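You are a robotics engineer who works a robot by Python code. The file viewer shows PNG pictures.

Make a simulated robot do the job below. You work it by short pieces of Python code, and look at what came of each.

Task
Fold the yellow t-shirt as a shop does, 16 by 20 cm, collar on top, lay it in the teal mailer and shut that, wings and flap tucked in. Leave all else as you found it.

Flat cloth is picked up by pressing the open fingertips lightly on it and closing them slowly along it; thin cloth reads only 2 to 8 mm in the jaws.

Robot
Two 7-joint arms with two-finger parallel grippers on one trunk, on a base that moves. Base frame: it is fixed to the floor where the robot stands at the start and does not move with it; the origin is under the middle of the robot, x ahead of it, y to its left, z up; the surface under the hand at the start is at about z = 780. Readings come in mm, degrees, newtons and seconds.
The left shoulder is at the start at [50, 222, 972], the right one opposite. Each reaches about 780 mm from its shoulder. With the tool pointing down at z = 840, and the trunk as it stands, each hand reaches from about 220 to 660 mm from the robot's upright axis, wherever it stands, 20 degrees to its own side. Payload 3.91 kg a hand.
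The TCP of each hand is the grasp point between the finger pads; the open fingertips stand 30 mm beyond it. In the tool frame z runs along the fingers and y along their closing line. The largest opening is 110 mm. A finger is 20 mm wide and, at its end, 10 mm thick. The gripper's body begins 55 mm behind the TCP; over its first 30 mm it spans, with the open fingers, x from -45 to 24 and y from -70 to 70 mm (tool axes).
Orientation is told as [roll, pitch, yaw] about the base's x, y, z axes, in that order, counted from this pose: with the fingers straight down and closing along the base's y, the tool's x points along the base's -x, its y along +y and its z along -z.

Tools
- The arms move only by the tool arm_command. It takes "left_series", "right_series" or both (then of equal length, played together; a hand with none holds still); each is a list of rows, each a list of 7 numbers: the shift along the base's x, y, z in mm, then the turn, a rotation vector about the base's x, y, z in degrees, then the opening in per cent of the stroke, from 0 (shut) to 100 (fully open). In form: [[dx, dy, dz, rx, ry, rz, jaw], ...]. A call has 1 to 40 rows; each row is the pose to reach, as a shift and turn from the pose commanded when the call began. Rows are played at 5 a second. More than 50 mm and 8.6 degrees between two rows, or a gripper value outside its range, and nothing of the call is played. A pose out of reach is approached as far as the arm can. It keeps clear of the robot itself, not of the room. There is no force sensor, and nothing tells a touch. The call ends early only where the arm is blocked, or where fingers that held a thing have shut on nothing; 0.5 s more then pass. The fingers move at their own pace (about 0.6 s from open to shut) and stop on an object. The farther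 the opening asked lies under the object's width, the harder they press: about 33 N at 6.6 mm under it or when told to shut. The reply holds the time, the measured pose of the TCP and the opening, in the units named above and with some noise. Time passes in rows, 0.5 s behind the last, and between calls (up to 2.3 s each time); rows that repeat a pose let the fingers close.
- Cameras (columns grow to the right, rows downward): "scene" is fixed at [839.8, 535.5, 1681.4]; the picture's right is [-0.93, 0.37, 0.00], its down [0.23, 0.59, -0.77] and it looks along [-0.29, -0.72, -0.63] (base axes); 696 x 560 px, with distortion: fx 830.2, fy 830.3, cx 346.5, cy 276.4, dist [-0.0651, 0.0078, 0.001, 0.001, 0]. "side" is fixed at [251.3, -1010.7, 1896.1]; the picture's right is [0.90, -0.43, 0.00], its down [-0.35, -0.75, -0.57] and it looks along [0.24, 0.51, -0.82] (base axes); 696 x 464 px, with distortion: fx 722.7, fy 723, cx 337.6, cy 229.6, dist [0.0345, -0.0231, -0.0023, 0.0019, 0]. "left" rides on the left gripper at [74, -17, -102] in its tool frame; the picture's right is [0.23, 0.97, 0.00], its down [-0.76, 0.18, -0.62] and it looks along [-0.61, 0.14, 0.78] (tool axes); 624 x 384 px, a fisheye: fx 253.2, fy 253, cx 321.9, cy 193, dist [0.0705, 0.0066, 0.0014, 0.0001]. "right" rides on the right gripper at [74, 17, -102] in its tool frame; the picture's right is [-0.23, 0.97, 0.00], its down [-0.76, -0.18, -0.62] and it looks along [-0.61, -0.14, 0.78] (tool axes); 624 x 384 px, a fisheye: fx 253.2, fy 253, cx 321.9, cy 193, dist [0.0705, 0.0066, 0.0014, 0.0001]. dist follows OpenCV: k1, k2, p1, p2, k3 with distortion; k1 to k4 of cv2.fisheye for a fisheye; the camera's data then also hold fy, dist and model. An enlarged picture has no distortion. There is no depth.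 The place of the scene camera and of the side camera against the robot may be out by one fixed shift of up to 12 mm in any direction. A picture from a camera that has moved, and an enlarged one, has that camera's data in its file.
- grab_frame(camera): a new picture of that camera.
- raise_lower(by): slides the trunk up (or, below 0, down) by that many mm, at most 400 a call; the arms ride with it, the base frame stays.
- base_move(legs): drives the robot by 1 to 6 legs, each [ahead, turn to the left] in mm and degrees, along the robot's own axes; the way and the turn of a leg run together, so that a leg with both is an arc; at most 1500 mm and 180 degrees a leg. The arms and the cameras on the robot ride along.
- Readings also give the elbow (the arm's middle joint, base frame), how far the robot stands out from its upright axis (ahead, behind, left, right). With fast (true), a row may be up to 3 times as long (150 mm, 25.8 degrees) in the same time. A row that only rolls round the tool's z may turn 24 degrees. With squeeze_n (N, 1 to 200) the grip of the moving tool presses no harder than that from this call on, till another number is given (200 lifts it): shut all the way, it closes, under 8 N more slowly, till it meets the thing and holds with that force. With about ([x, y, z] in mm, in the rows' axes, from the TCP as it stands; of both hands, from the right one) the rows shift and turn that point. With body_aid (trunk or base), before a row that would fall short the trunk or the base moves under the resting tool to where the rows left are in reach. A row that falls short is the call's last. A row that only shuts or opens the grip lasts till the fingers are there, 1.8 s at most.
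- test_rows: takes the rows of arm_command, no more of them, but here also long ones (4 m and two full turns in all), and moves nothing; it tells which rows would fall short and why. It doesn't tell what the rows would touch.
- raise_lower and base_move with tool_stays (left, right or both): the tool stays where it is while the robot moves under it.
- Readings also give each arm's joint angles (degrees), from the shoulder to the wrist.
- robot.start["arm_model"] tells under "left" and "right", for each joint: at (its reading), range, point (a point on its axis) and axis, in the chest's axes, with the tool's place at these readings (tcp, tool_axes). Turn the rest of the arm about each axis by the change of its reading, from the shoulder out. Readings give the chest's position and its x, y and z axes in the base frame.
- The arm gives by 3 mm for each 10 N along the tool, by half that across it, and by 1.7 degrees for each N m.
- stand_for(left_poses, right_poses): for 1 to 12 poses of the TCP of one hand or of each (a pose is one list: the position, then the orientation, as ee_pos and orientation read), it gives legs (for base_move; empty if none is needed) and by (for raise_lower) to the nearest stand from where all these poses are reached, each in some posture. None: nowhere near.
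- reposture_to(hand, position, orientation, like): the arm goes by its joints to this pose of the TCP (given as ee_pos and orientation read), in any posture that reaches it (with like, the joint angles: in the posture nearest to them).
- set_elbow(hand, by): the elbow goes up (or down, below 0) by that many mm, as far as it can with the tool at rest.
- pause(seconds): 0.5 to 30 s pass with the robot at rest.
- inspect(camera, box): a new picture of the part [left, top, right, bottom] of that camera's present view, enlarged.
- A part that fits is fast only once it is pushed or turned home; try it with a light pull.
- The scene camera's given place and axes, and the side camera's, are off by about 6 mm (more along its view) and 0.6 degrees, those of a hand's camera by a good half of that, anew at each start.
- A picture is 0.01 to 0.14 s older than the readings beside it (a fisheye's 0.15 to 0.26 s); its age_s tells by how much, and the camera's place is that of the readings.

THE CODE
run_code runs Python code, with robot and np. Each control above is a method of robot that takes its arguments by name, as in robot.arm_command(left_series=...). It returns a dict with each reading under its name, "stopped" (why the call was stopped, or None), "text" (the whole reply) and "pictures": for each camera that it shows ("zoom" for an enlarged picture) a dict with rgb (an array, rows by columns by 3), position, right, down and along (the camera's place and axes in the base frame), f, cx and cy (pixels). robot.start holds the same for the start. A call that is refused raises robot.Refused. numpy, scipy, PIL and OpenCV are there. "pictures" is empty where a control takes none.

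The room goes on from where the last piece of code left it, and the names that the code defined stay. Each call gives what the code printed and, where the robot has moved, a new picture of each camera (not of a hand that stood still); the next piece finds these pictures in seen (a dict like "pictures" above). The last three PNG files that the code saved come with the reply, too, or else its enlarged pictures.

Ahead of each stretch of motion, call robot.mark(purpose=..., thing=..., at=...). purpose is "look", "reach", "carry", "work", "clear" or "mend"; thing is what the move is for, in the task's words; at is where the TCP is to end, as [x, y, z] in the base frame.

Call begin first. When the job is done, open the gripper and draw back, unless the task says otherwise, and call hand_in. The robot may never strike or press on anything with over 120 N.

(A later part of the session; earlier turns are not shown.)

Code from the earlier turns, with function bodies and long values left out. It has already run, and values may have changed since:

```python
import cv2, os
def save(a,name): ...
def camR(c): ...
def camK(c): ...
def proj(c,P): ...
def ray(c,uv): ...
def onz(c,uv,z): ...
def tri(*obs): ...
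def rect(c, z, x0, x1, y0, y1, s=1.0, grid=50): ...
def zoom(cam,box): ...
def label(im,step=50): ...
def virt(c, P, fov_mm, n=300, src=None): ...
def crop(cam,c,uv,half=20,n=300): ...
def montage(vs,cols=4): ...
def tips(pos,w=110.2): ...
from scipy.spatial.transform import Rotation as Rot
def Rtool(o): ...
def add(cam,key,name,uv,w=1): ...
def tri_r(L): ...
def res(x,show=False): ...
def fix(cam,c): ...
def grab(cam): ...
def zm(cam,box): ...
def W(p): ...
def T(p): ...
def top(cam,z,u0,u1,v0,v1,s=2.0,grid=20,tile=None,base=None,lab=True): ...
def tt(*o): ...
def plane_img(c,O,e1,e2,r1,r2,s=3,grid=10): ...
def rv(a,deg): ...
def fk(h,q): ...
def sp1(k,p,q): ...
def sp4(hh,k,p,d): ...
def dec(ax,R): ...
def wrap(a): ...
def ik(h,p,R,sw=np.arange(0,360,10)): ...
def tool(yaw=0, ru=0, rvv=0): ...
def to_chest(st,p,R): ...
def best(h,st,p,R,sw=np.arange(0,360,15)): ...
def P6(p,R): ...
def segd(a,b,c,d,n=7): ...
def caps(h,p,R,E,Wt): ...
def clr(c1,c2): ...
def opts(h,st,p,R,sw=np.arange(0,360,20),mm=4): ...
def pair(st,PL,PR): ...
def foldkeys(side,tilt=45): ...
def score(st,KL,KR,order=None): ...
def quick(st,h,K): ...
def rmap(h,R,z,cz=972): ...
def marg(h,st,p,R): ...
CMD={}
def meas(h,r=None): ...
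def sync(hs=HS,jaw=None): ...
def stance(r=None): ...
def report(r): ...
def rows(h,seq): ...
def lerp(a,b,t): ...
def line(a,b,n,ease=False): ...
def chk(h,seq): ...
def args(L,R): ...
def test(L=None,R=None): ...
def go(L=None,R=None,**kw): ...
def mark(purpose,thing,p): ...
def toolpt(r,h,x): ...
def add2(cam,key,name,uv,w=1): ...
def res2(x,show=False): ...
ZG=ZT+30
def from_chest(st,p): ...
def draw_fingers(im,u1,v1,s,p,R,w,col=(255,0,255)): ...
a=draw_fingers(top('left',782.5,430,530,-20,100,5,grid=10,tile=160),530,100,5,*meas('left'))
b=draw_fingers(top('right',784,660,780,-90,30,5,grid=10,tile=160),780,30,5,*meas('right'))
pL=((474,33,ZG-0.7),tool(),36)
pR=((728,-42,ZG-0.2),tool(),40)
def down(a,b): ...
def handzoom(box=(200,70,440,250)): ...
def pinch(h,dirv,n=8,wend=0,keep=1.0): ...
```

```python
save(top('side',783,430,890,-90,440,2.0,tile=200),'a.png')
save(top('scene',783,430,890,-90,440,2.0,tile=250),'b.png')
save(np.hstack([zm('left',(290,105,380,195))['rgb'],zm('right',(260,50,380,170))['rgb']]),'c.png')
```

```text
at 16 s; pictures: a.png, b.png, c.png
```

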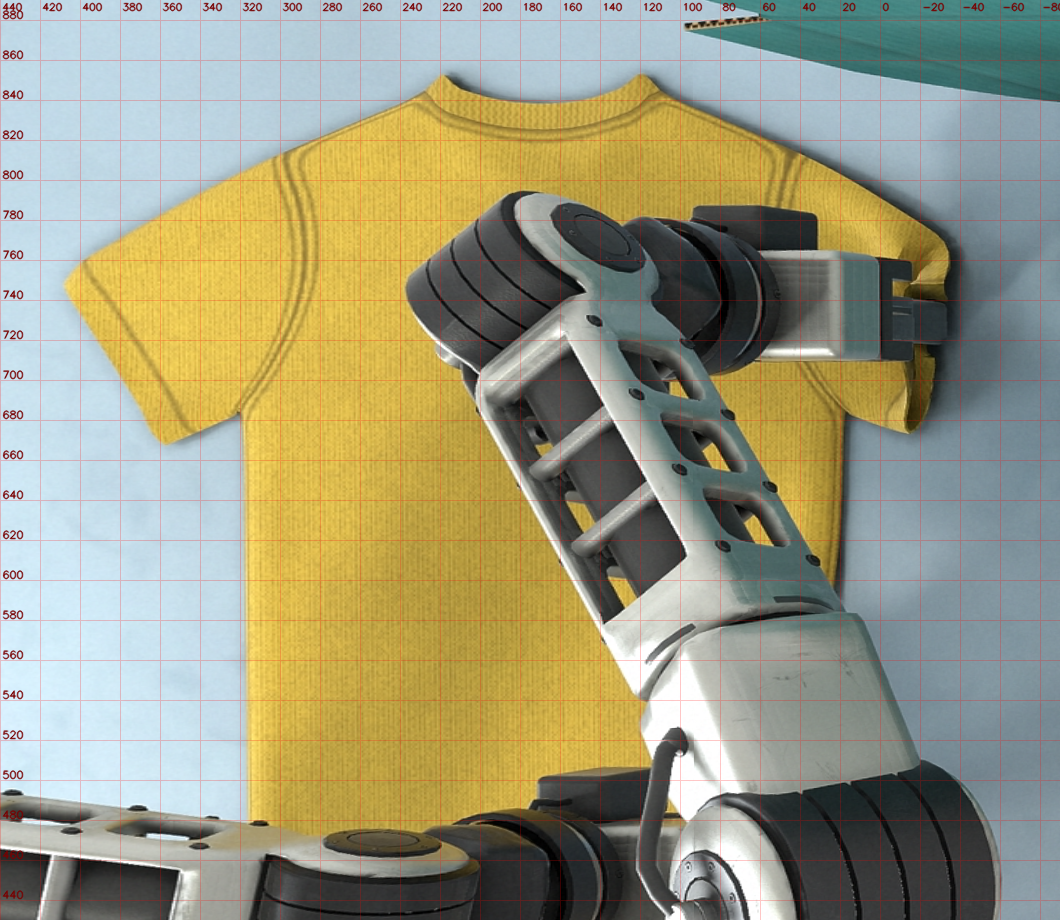

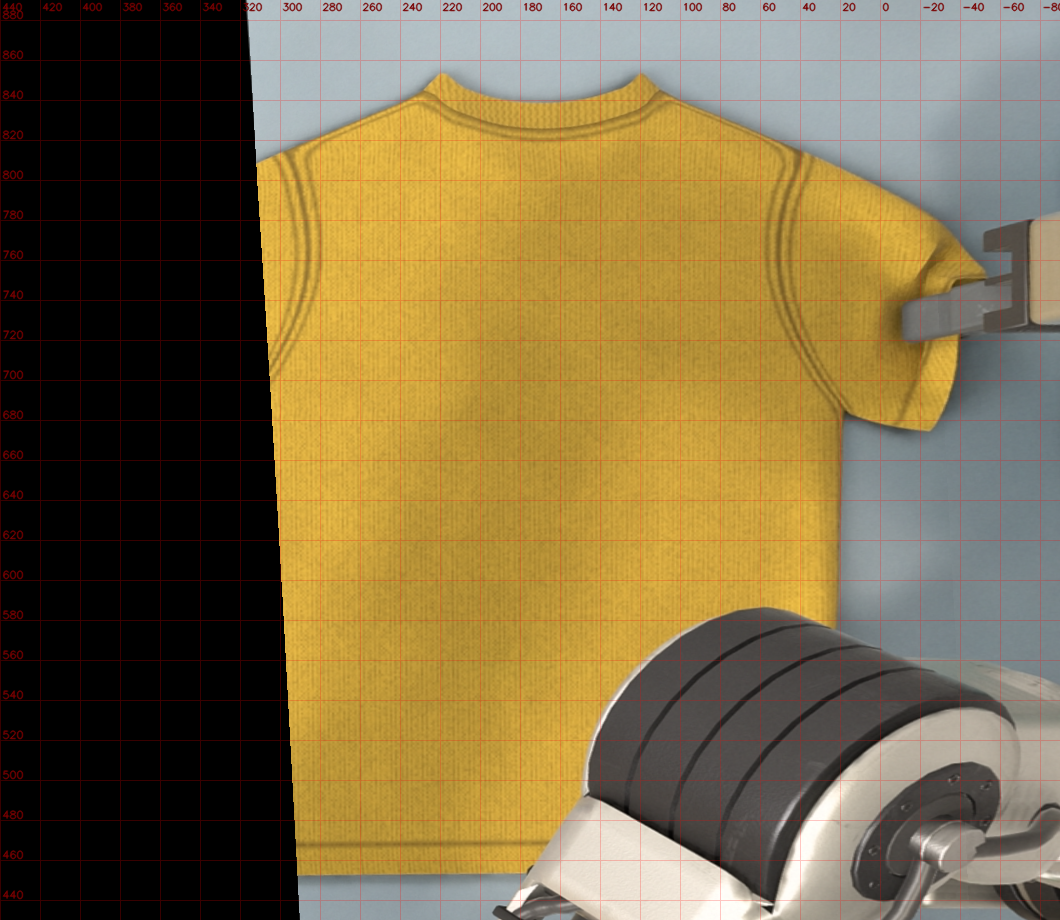

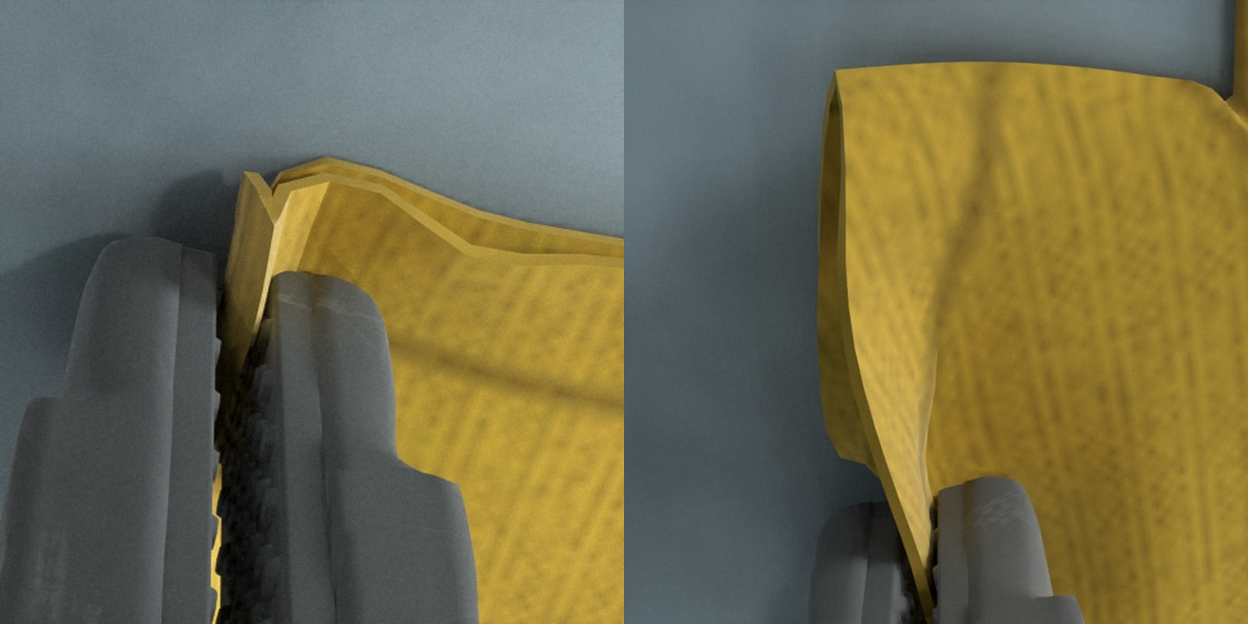

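```python
def arc(h,pend,H,n,Rend=None):
    p,R,w=CMD[h]; p=np.array([p[0],p[1],max(p[2],ZG+1.5)]); pend=np.array(pend,float); out=[]
    for k in range(1,n+1):
        t=k/n; t=0.6*t+0.4*(1-np.cos(np.pi*t))/2; a=np.pi*t; f=(1-np.cos(a))/2
        q=p+(pend-p)*f+np.array([0,0,H*np.sin(a)])
        out.append((q,R if Rend is None else lerp((p,R,w),(p,Rend,w),t)[1],w))
    return out
L=arc('left',(474,125,ZG+10),30,16); R=arc('right',(728,202,ZG+10),90,16)
test(L,R)
mark('work','yellow t-shirt',(728,202,ZG+10))
r=go(L,R)
save(handzoom((160,30,480,250)),'a.png')
```

```text
left 16 max step [9.2 0. ]
right 16 max step [27.1  0. ]
every row is in reach
t 19.2 stopped None stance (np.float64(199.5), np.float64(168.5), np.float64(-1.1), np.float64(970.9))
  left [473.8 124.5 821.3] z [ 0. -0. -1.] y [0. 1. 0.] w 3.6  cmd-err [-0.2 -0.5  0.6] [-0.  -0.1 -0.2] q [118, 5, -104, 115, -68, 69, -77]
  right [727.2 202.9 820.5] z [ 0. -0. -1.] y [-0.  1.  0.] w 3.2  cmd-err [-0.8  0.9 -0.2] [-0.  -0.1 -0. ] q [106, -7, -115, 50, -60, 81, -130]
  >> ["left joints allow a turn about the tool's z of: [100.0, -260.0]", "right joints allow a turn about the tool's z of: [310.0, -40.0]"]
at 19 s; pictures: scene, right, left, side, a.png
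```

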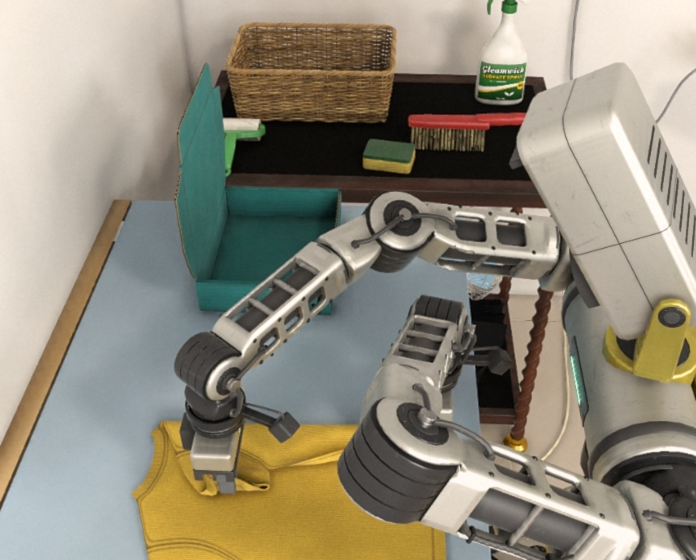

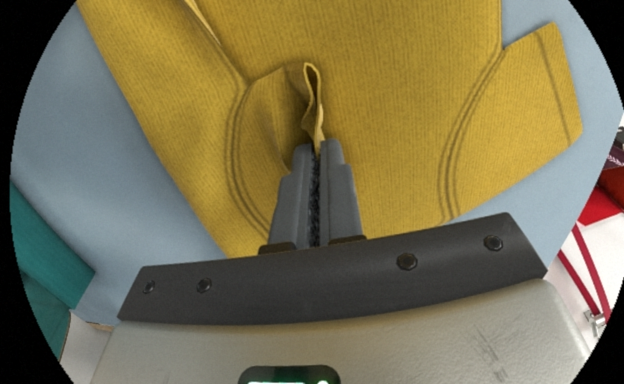

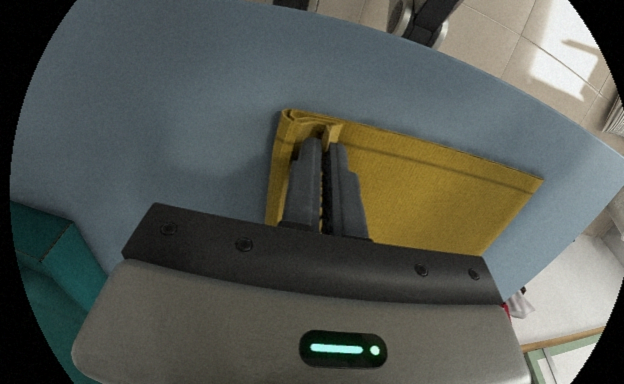

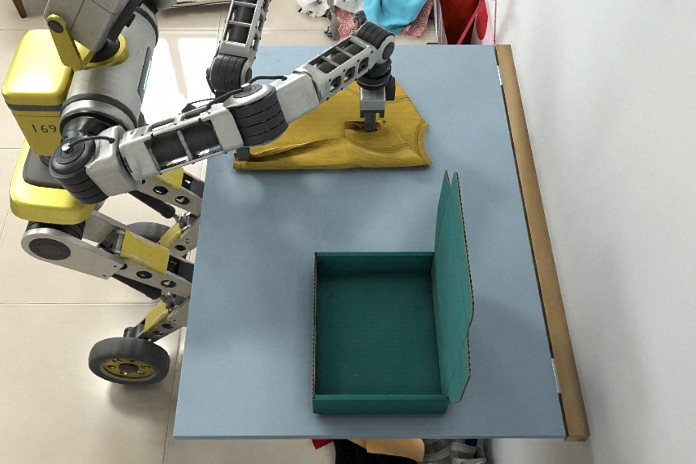

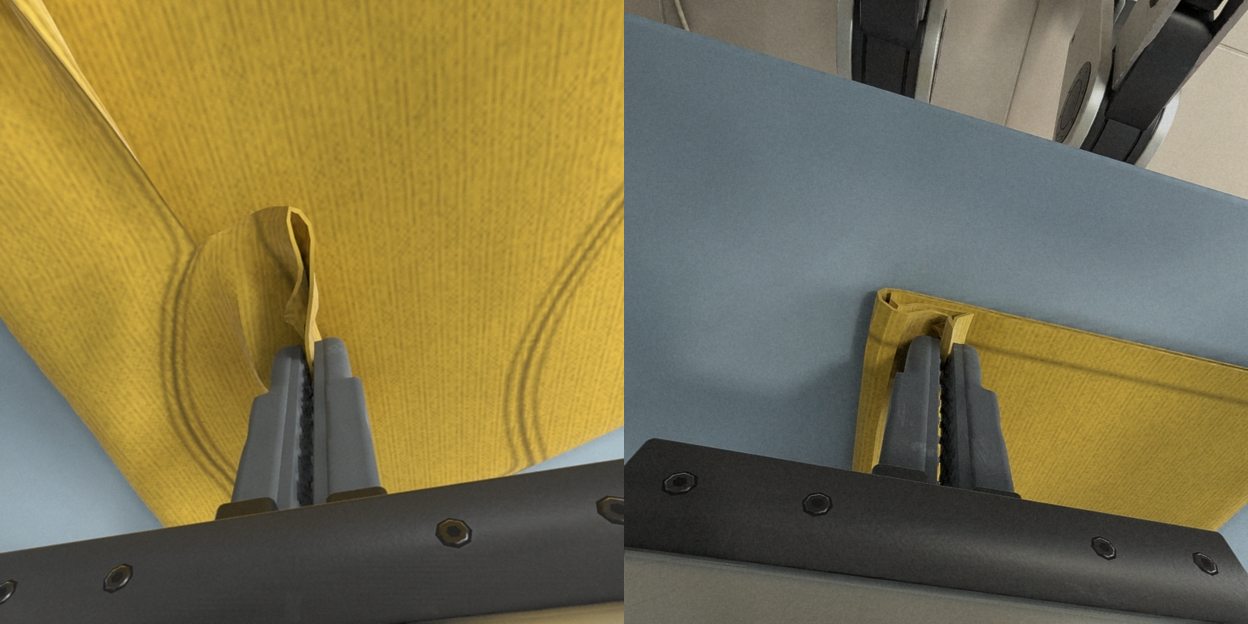

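```python
save(top('side',785,430,890,40,440,2.4,tile=200),'a.png')
save(top('scene',785,430,890,40,440,2.4,tile=250),'b.png')
save(np.hstack([zm('left',(260,90,370,200))['rgb'],zm('side',(225,120,305,180))['rgb'][:460].repeat(1,0).copy().__array__().take(np.clip(np.arange(624),0,459),0)]),'c.png')
```

```text
at 19 s; pictures: a.png, b.png, c.png
```

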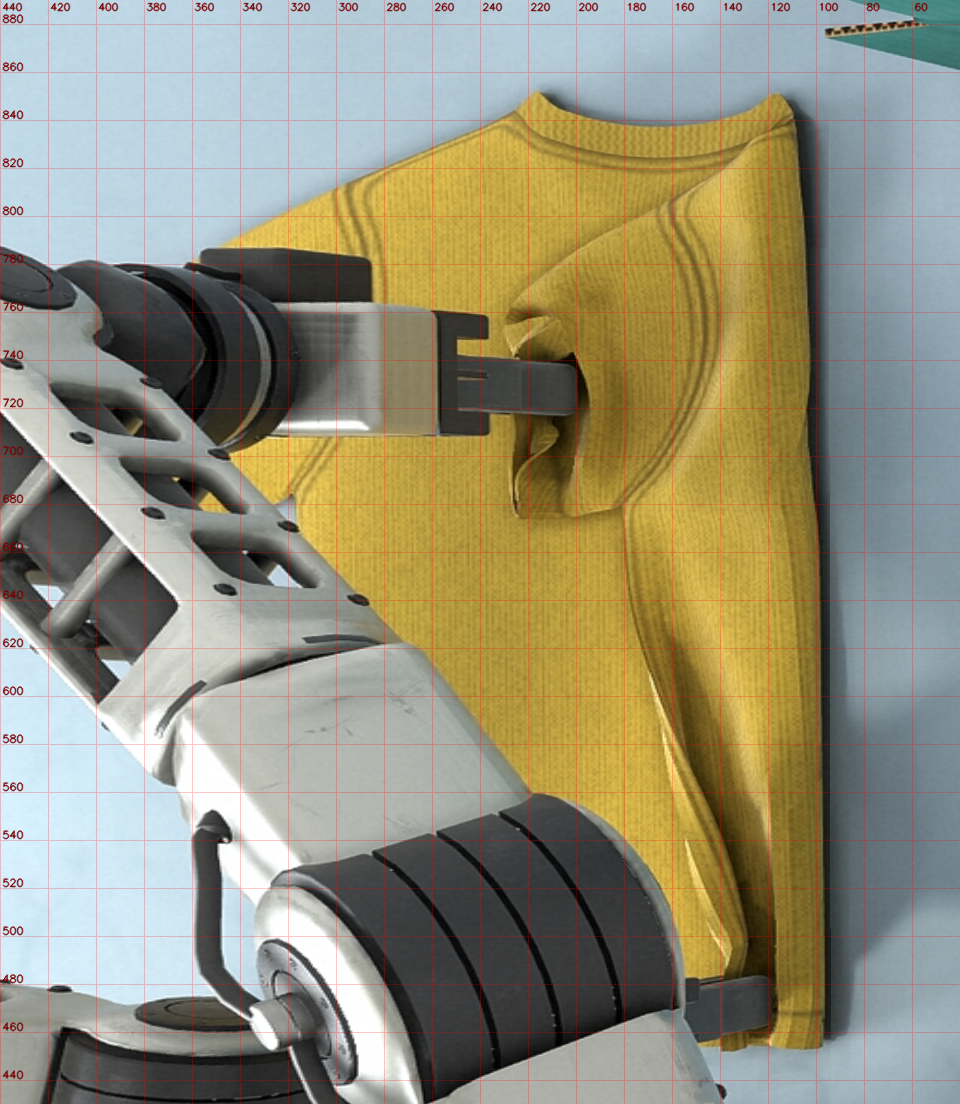

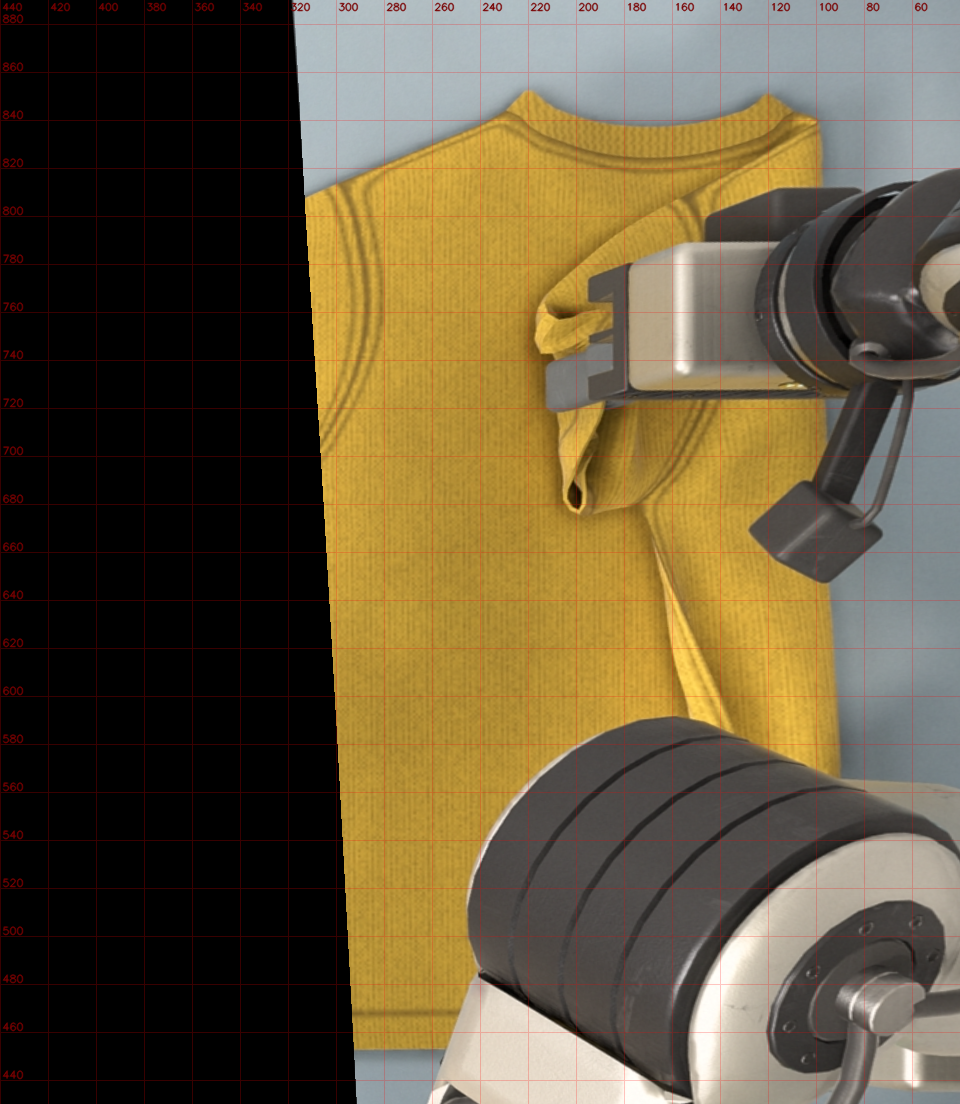

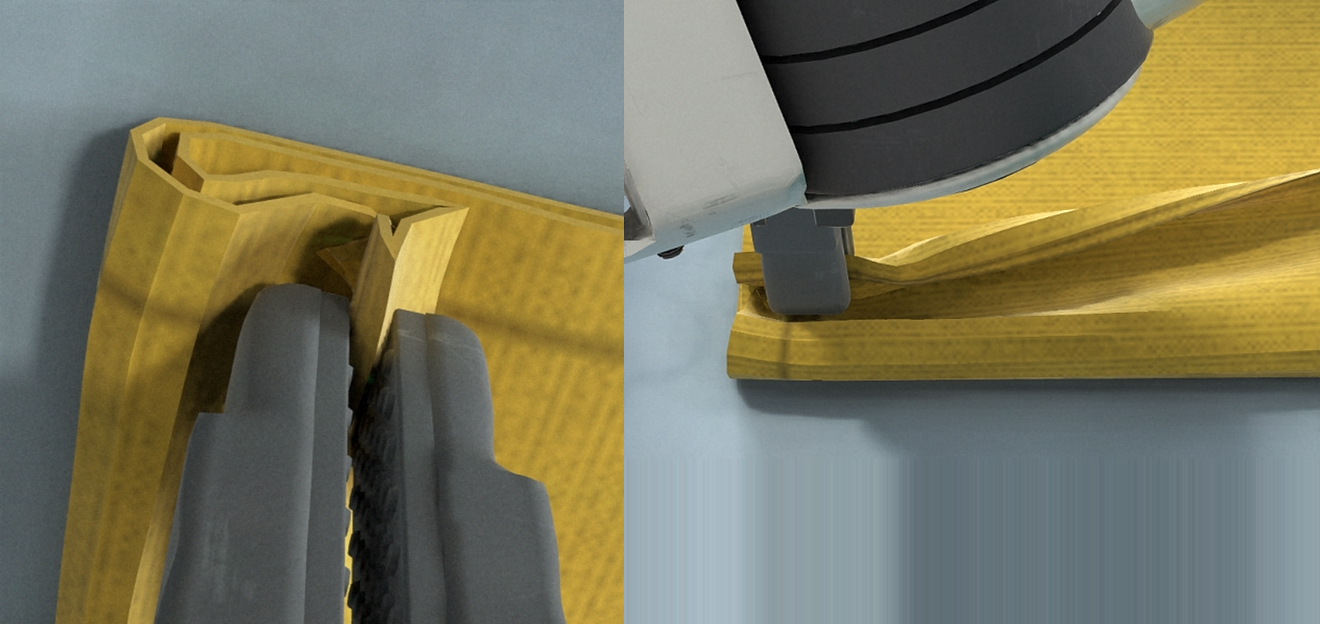

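```python
from scipy.interpolate import CubicSpline, PchipInterpolator
def spline(h,keys,ns,start=None):
    # keys: poses; ns: rows to each key
    K=[start or CMD[h]]+list(keys); t=np.r_[0,np.cumsum(ns)]; tt_=np.arange(1,t[-1]+1)
    P=PchipInterpolator(t,np.array([k[0] for k in K],float))(tt_); Wd=np.interp(tt_,t,[k[2] for k in K])
    from scipy.spatial.transform import Slerp
    Rr=Slerp(t,Rot.from_matrix(np.array([k[1] for k in K])))(tt_).as_matrix()
    return [(P[i],Rr[i],float(Wd[i])) for i in range(len(tt_))]
D=tool()
L=spline('left',[((474,112,ZG+22),D,0),((474,104,ZG+24),D,0),((474,110,ZG+12),D,0)],[3,2,3])
R=spline('right',[((730,178,ZG+48),D,0),((732,163,ZG+50),D,0),((732,177,ZG+11),D,0)],[3,2,3])
mark('work','yellow t-shirt',(732,177,ZG+11))
r=go(L,R)
def both(z=785,u0=430,u1=890,v0=40,v1=440,s=1.6):
    return np.hstack([top('side',z,u0,u1,v0,v1,s,tile=200),top('scene',z,u0,u1,v0,v1,s,tile=250)])
save(both(789),'a.png')
save(np.hstack([zm('left',(250,80,380,210))['rgb'],zm('right',(220,20,400,200))['rgb']]),'c.png')
```

```text
t 21.3 stopped None stance (np.float64(199.4), np.float64(168.4), np.float64(-1.1), np.float64(971.3))
  left [473.7 110.3 822.9] z [ 0.  0. -1.] y [0. 1. 0.] w 3.6  cmd-err [-0.3  0.3  0.2] [ 0.   0.  -0.2] q [118, 3, -104, 113, -67, 69, -77]
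  right [731.4 177.3 822.1] z [ 0. -0. -1.] y [ 0.  1. -0.] w 3.2  cmd-err [-0.6  0.3  0.4] [-0.1 -0.1 -0. ] q [107, -3, -115, 54, -61, 81, -130]
  >> ["left joints allow a turn about the tool's z of: [100.0, -250.0]", "right joints allow a turn about the tool's z of: [310.0, -40.0]"]
at 21 s; pictures: scene, right, left, side, a.png, c.png
```

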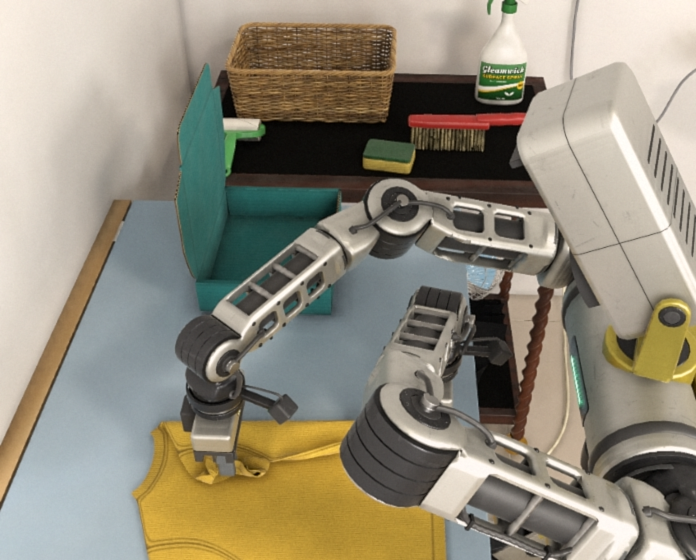

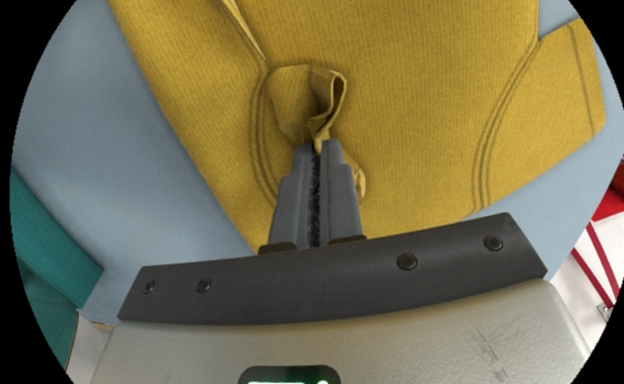

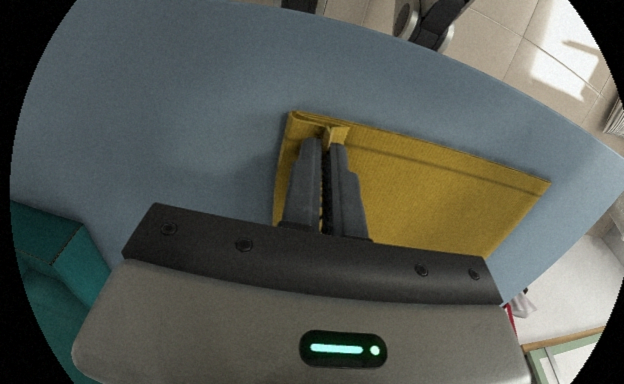

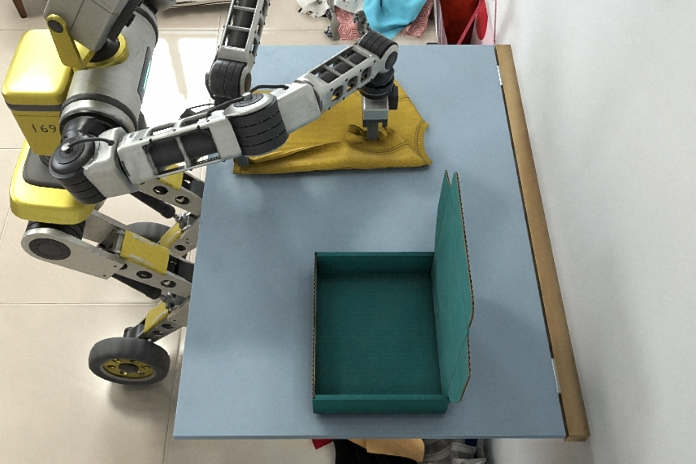

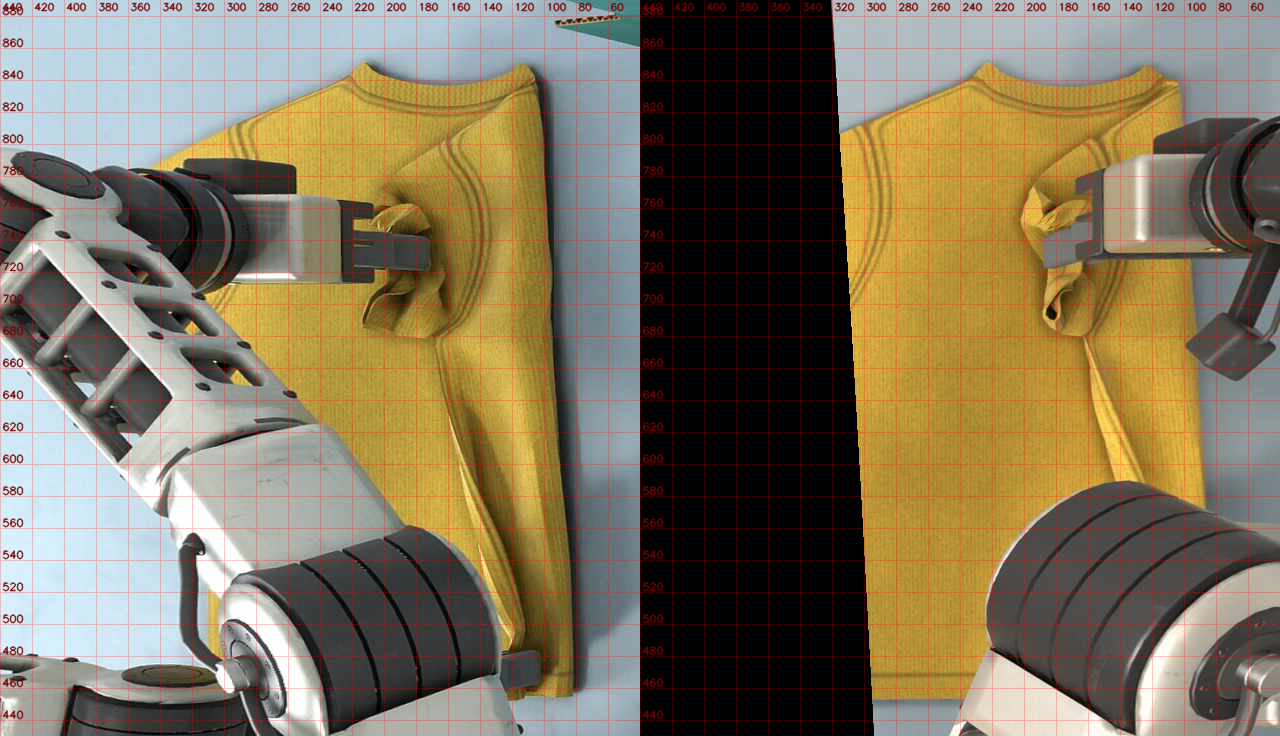

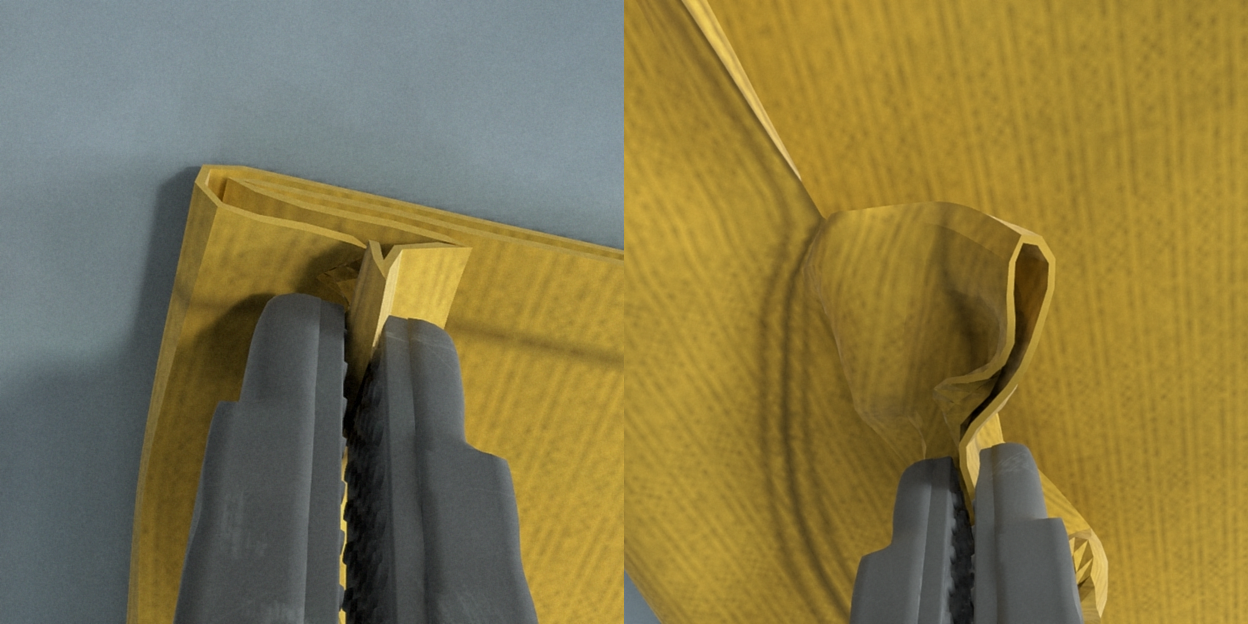

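```python
print('hemL',T(onz(grab('left'),(551,184),782.5)))
R=spline('right',[((732,150,ZG+62),D,0),((730,90,ZG+92),D,0),((728,25,ZG+80),D,0),((730,85,ZG+66),D,0),((732,145,ZG+42),D,0),((732,174,ZG+15),D,0)],[3,3,4,4,3,3])
test(None,R)
mark('mend','yellow t-shirt',(732,174,ZG+15))
r=go(None,R)
save(both(789),'a.png')
save(np.hstack([zm('left',(250,80,380,210))['rgb'],zm('right',(220,20,400,200))['rgb']]),'c.png')
```

```text
hemL [452.91548425 313.69374073 782.5       ]
right 20 max step [25.  0.]
every row is in reach
t 25.8 stopped None stance (np.float64(199.5), np.float64(168.4), np.float64(-1.1), np.float64(971.4))
  left [473.8 110.3 822.9] z [ 0.  0. -1.] y [0. 1. 0.] w 3.6  cmd-err [-0.2  0.3  0.2] [ 0.   0.  -0.2] q [118, 3, -104, 113, -67, 69, -77]
  right [731.8 174.3 825.5] z [ 0. -0. -1.] y [-0.  1.  0.] w 3.2  cmd-err [-0.2  0.3 -0.2] [-0.  -0.1 -0. ] q [108, -2, -115, 54, -60, 81, -131]
  >> ["right joints allow a turn about the tool's z of: [310.0, -40.0]"]
at 26 s; pictures: scene, right, side, a.png, c.png
```

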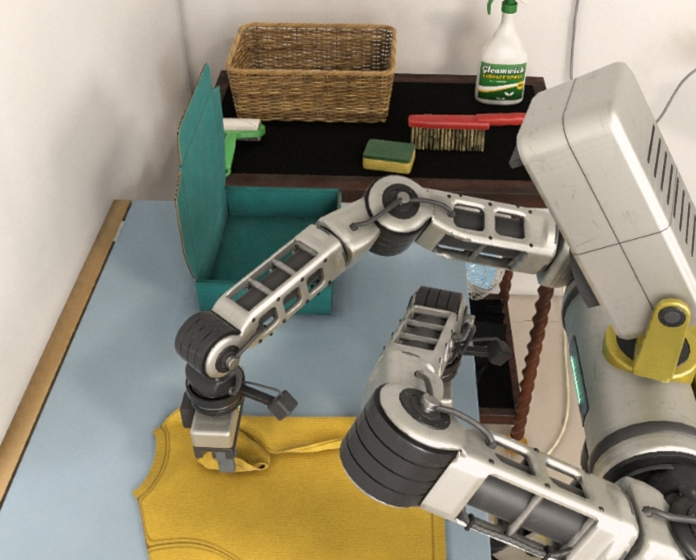

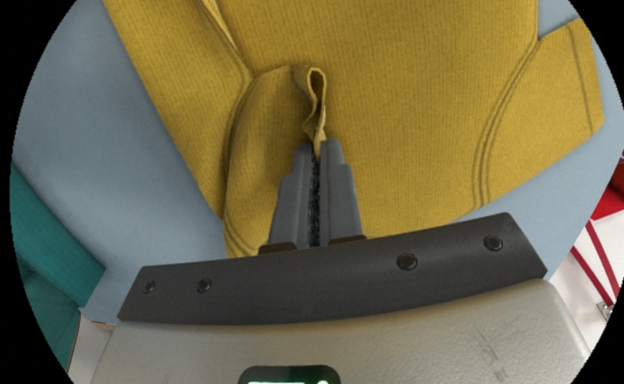

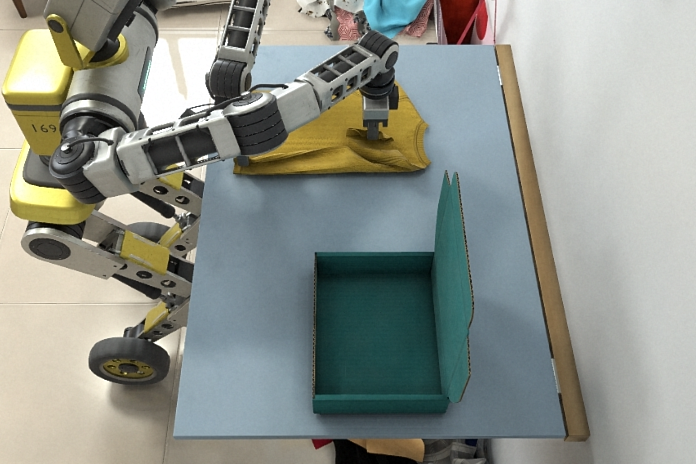

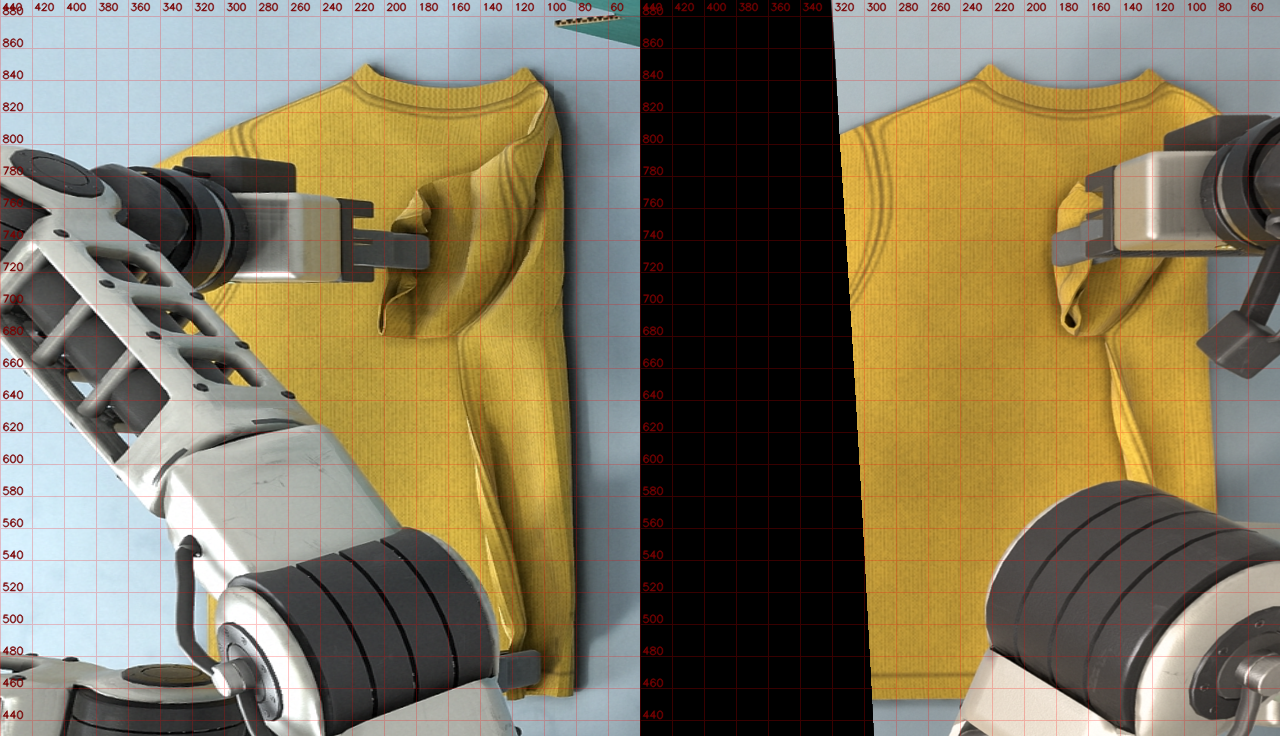

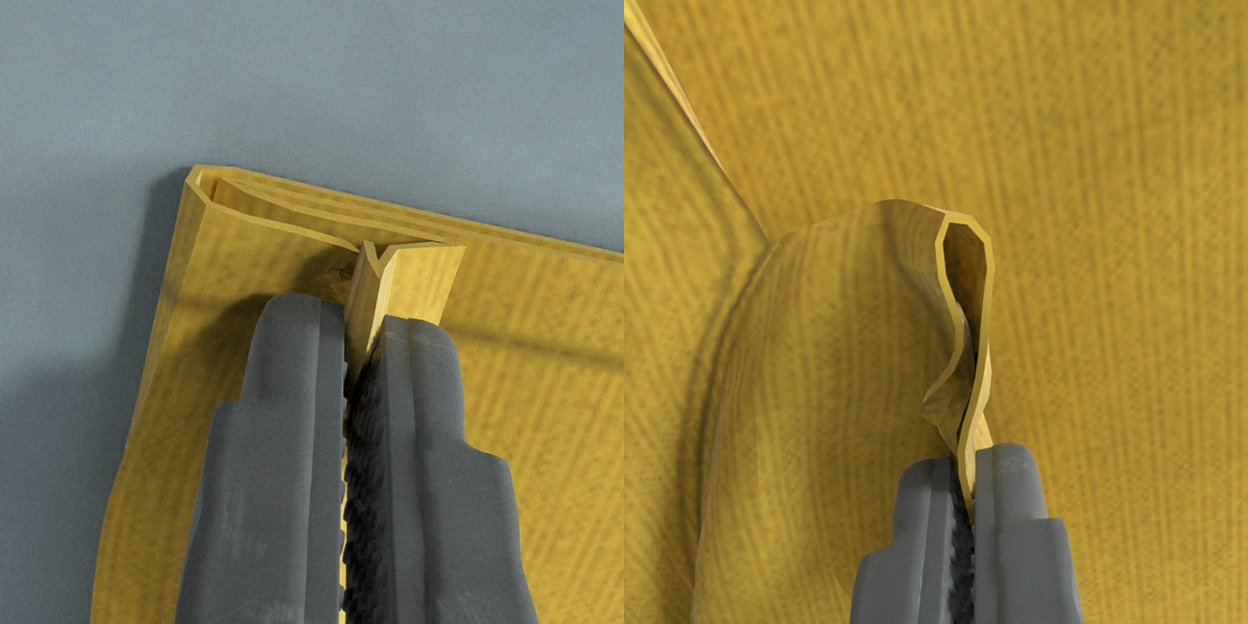

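```python
A=zm('side',(335,105,445,185)); B=zm('scene',(130,390,290,500))
save(label(A['rgb']),'a.png'); save(label(B['rgb']),'b.png'); save(label(zm('right',(130,40,380,290))['rgb']),'c.png')
```

```text
at 26 s; pictures: a.png, b.png, c.png
```

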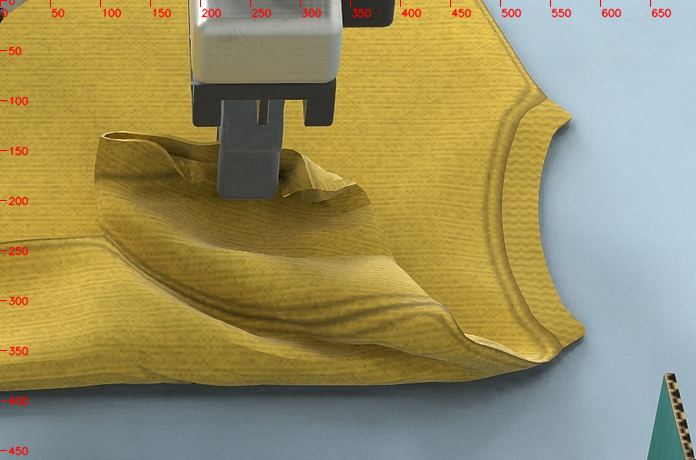

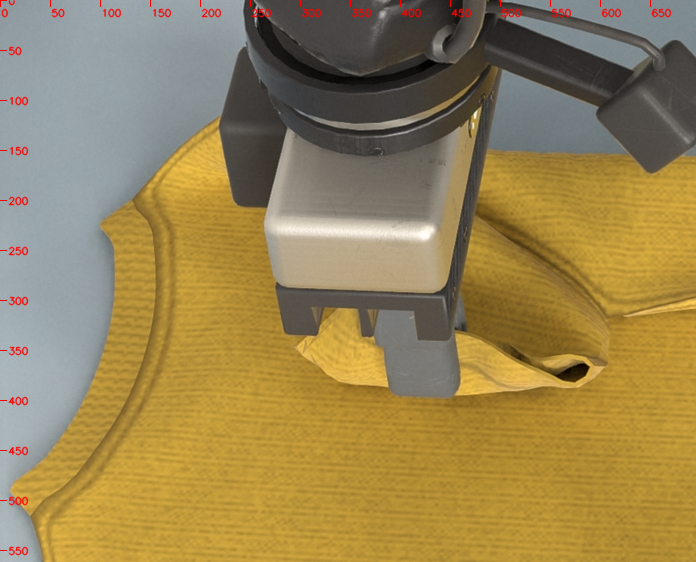

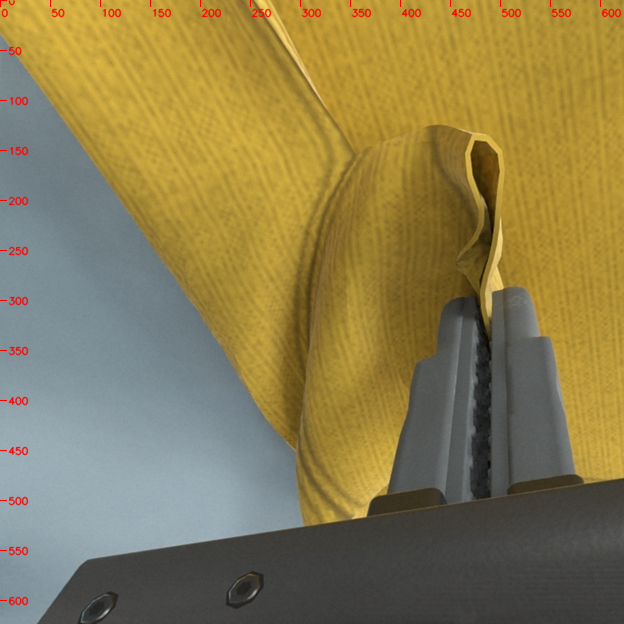

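```python
def release(h,dirv,w1,n=4,start=None,dz=0):
    p,R,w=start or CMD[h]; out=[]
    for k in range(1,n+1):
        wk=4+(w1-4)*k/n; out.append((np.array(p,float)+np.array(dirv,float)*(wk-4)/2+[0,0,dz*k/n],R,wk))
    return out
R=line(CMD['right'],((733,187,ZG+14),D,0),3); L=line(CMD['left'],((474,112,ZG+11),D,0),3)
R+=release('right',(0,1,0),60,5,R[-1]); L+=release('left',(0,1,0),54,5,L[-1])
mark('clear','yellow t-shirt',R[-1][0])
r=go(L,R)
save(both(789),'a.png')
save(handzoom((180,20,440,240)),'c.png')
```

```text
t 27.8 stopped None stance (np.float64(199.6), np.float64(168.4), np.float64(-1.1), np.float64(971.4))
  left [474.1 136.7 821.9] z [ 0. -0. -1.] y [ 0.  1. -0.] w 54.4  cmd-err [ 0.1 -0.3  0.2] [-0.1 -0.1 -0.2] q [119, 8, -105, 118, -68, 68, -77]
  right [732.7 215.2 824.6] z [-0. -0. -1.] y [ 0.  1. -0.] w 60.1  cmd-err [-0.3  0.2 -0.1] [-0.1  0.1 -0.1] q [105, -11, -114, 43, -60, 84, -132]
  >> ["left joints allow a turn about the tool's z of: [100.0, -270.0]", "right joints allow a turn about the tool's z of: [310.0, -40.0]"]
at 28 s; pictures: scene, right, left, side, a.png, c.png
```

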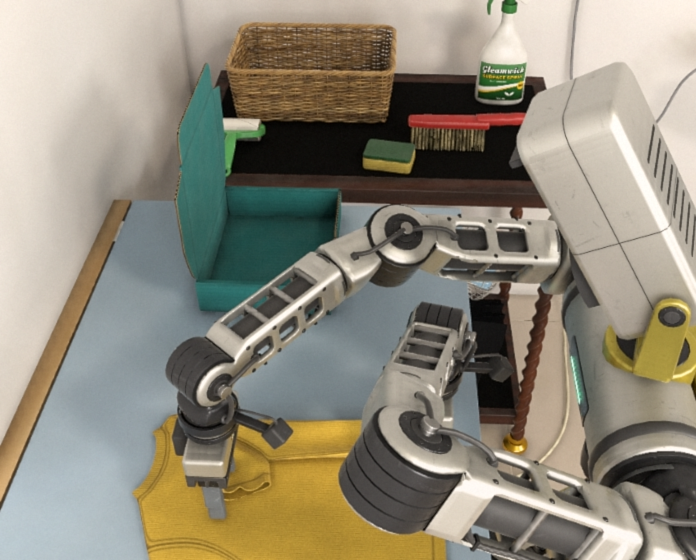

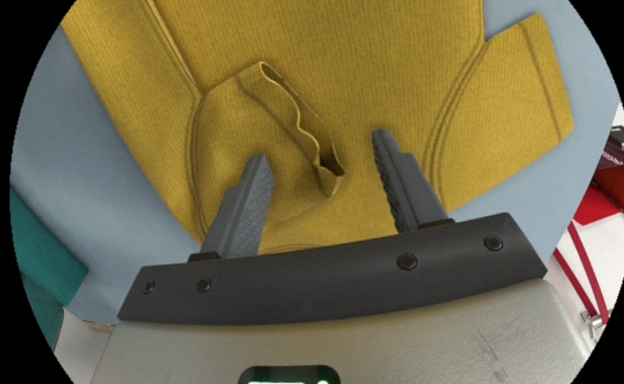

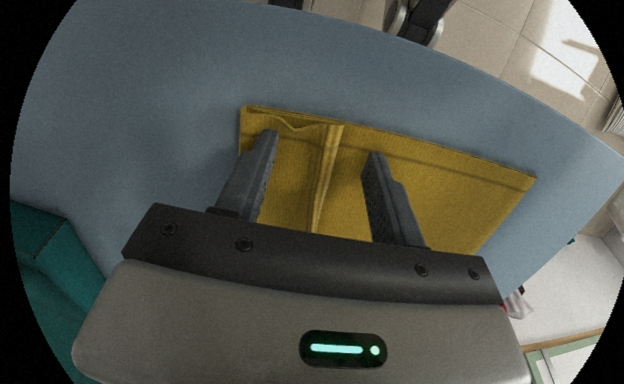

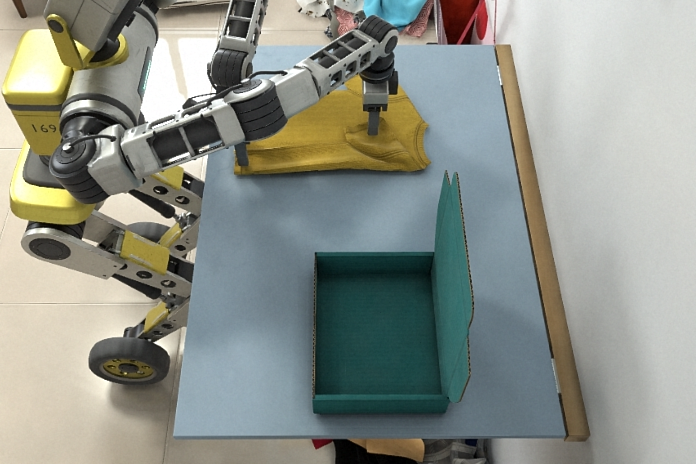

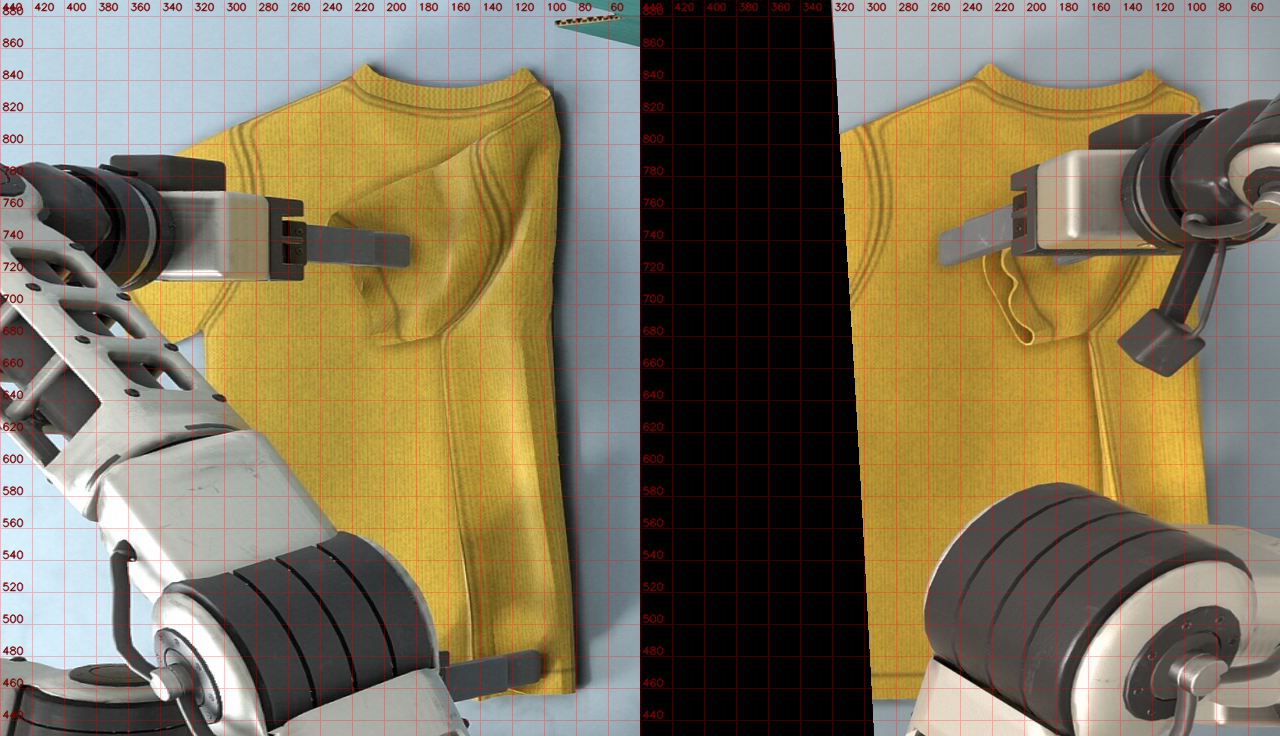

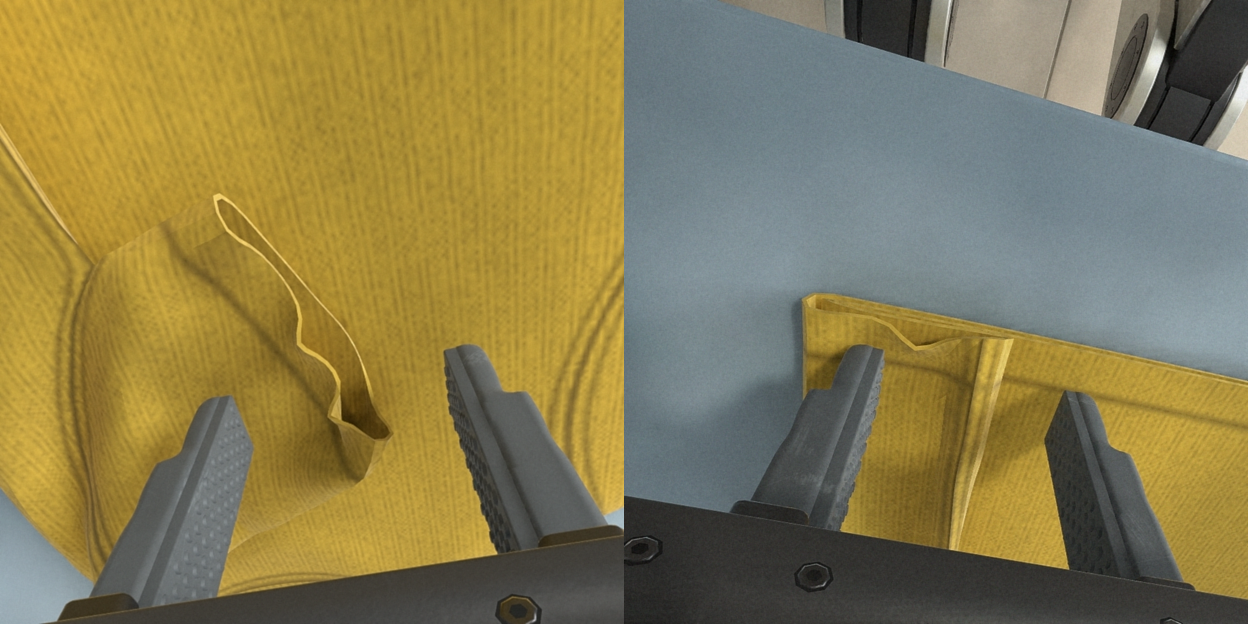

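```python
L=spline('left',[((478,150,865),D,50),((545,370,880),D,44),((660,410,875),D,40),((727,383,838),D,40)],[2,6,4,3])
R=spline('right',[((728,210,868),D,56),((700,150,880),D,46),((540,190,875),D,38),((474,301,838),D,36)],[2,5,4,4])
test(L,R)
st=stance()
print([round(pair(st,l[:2],r_[:2])) for l,r_ in zip(L,R)])
```

```text
left 15 max step [49.6  0. ]
right 15 max step [52.  0.]
every row is in reach
[37, 43, 63, 81, 69, 78, 83, 97, 78, 68, 88, 94, 91, 83, 58]
at 28 s; pictures: scene, side
```

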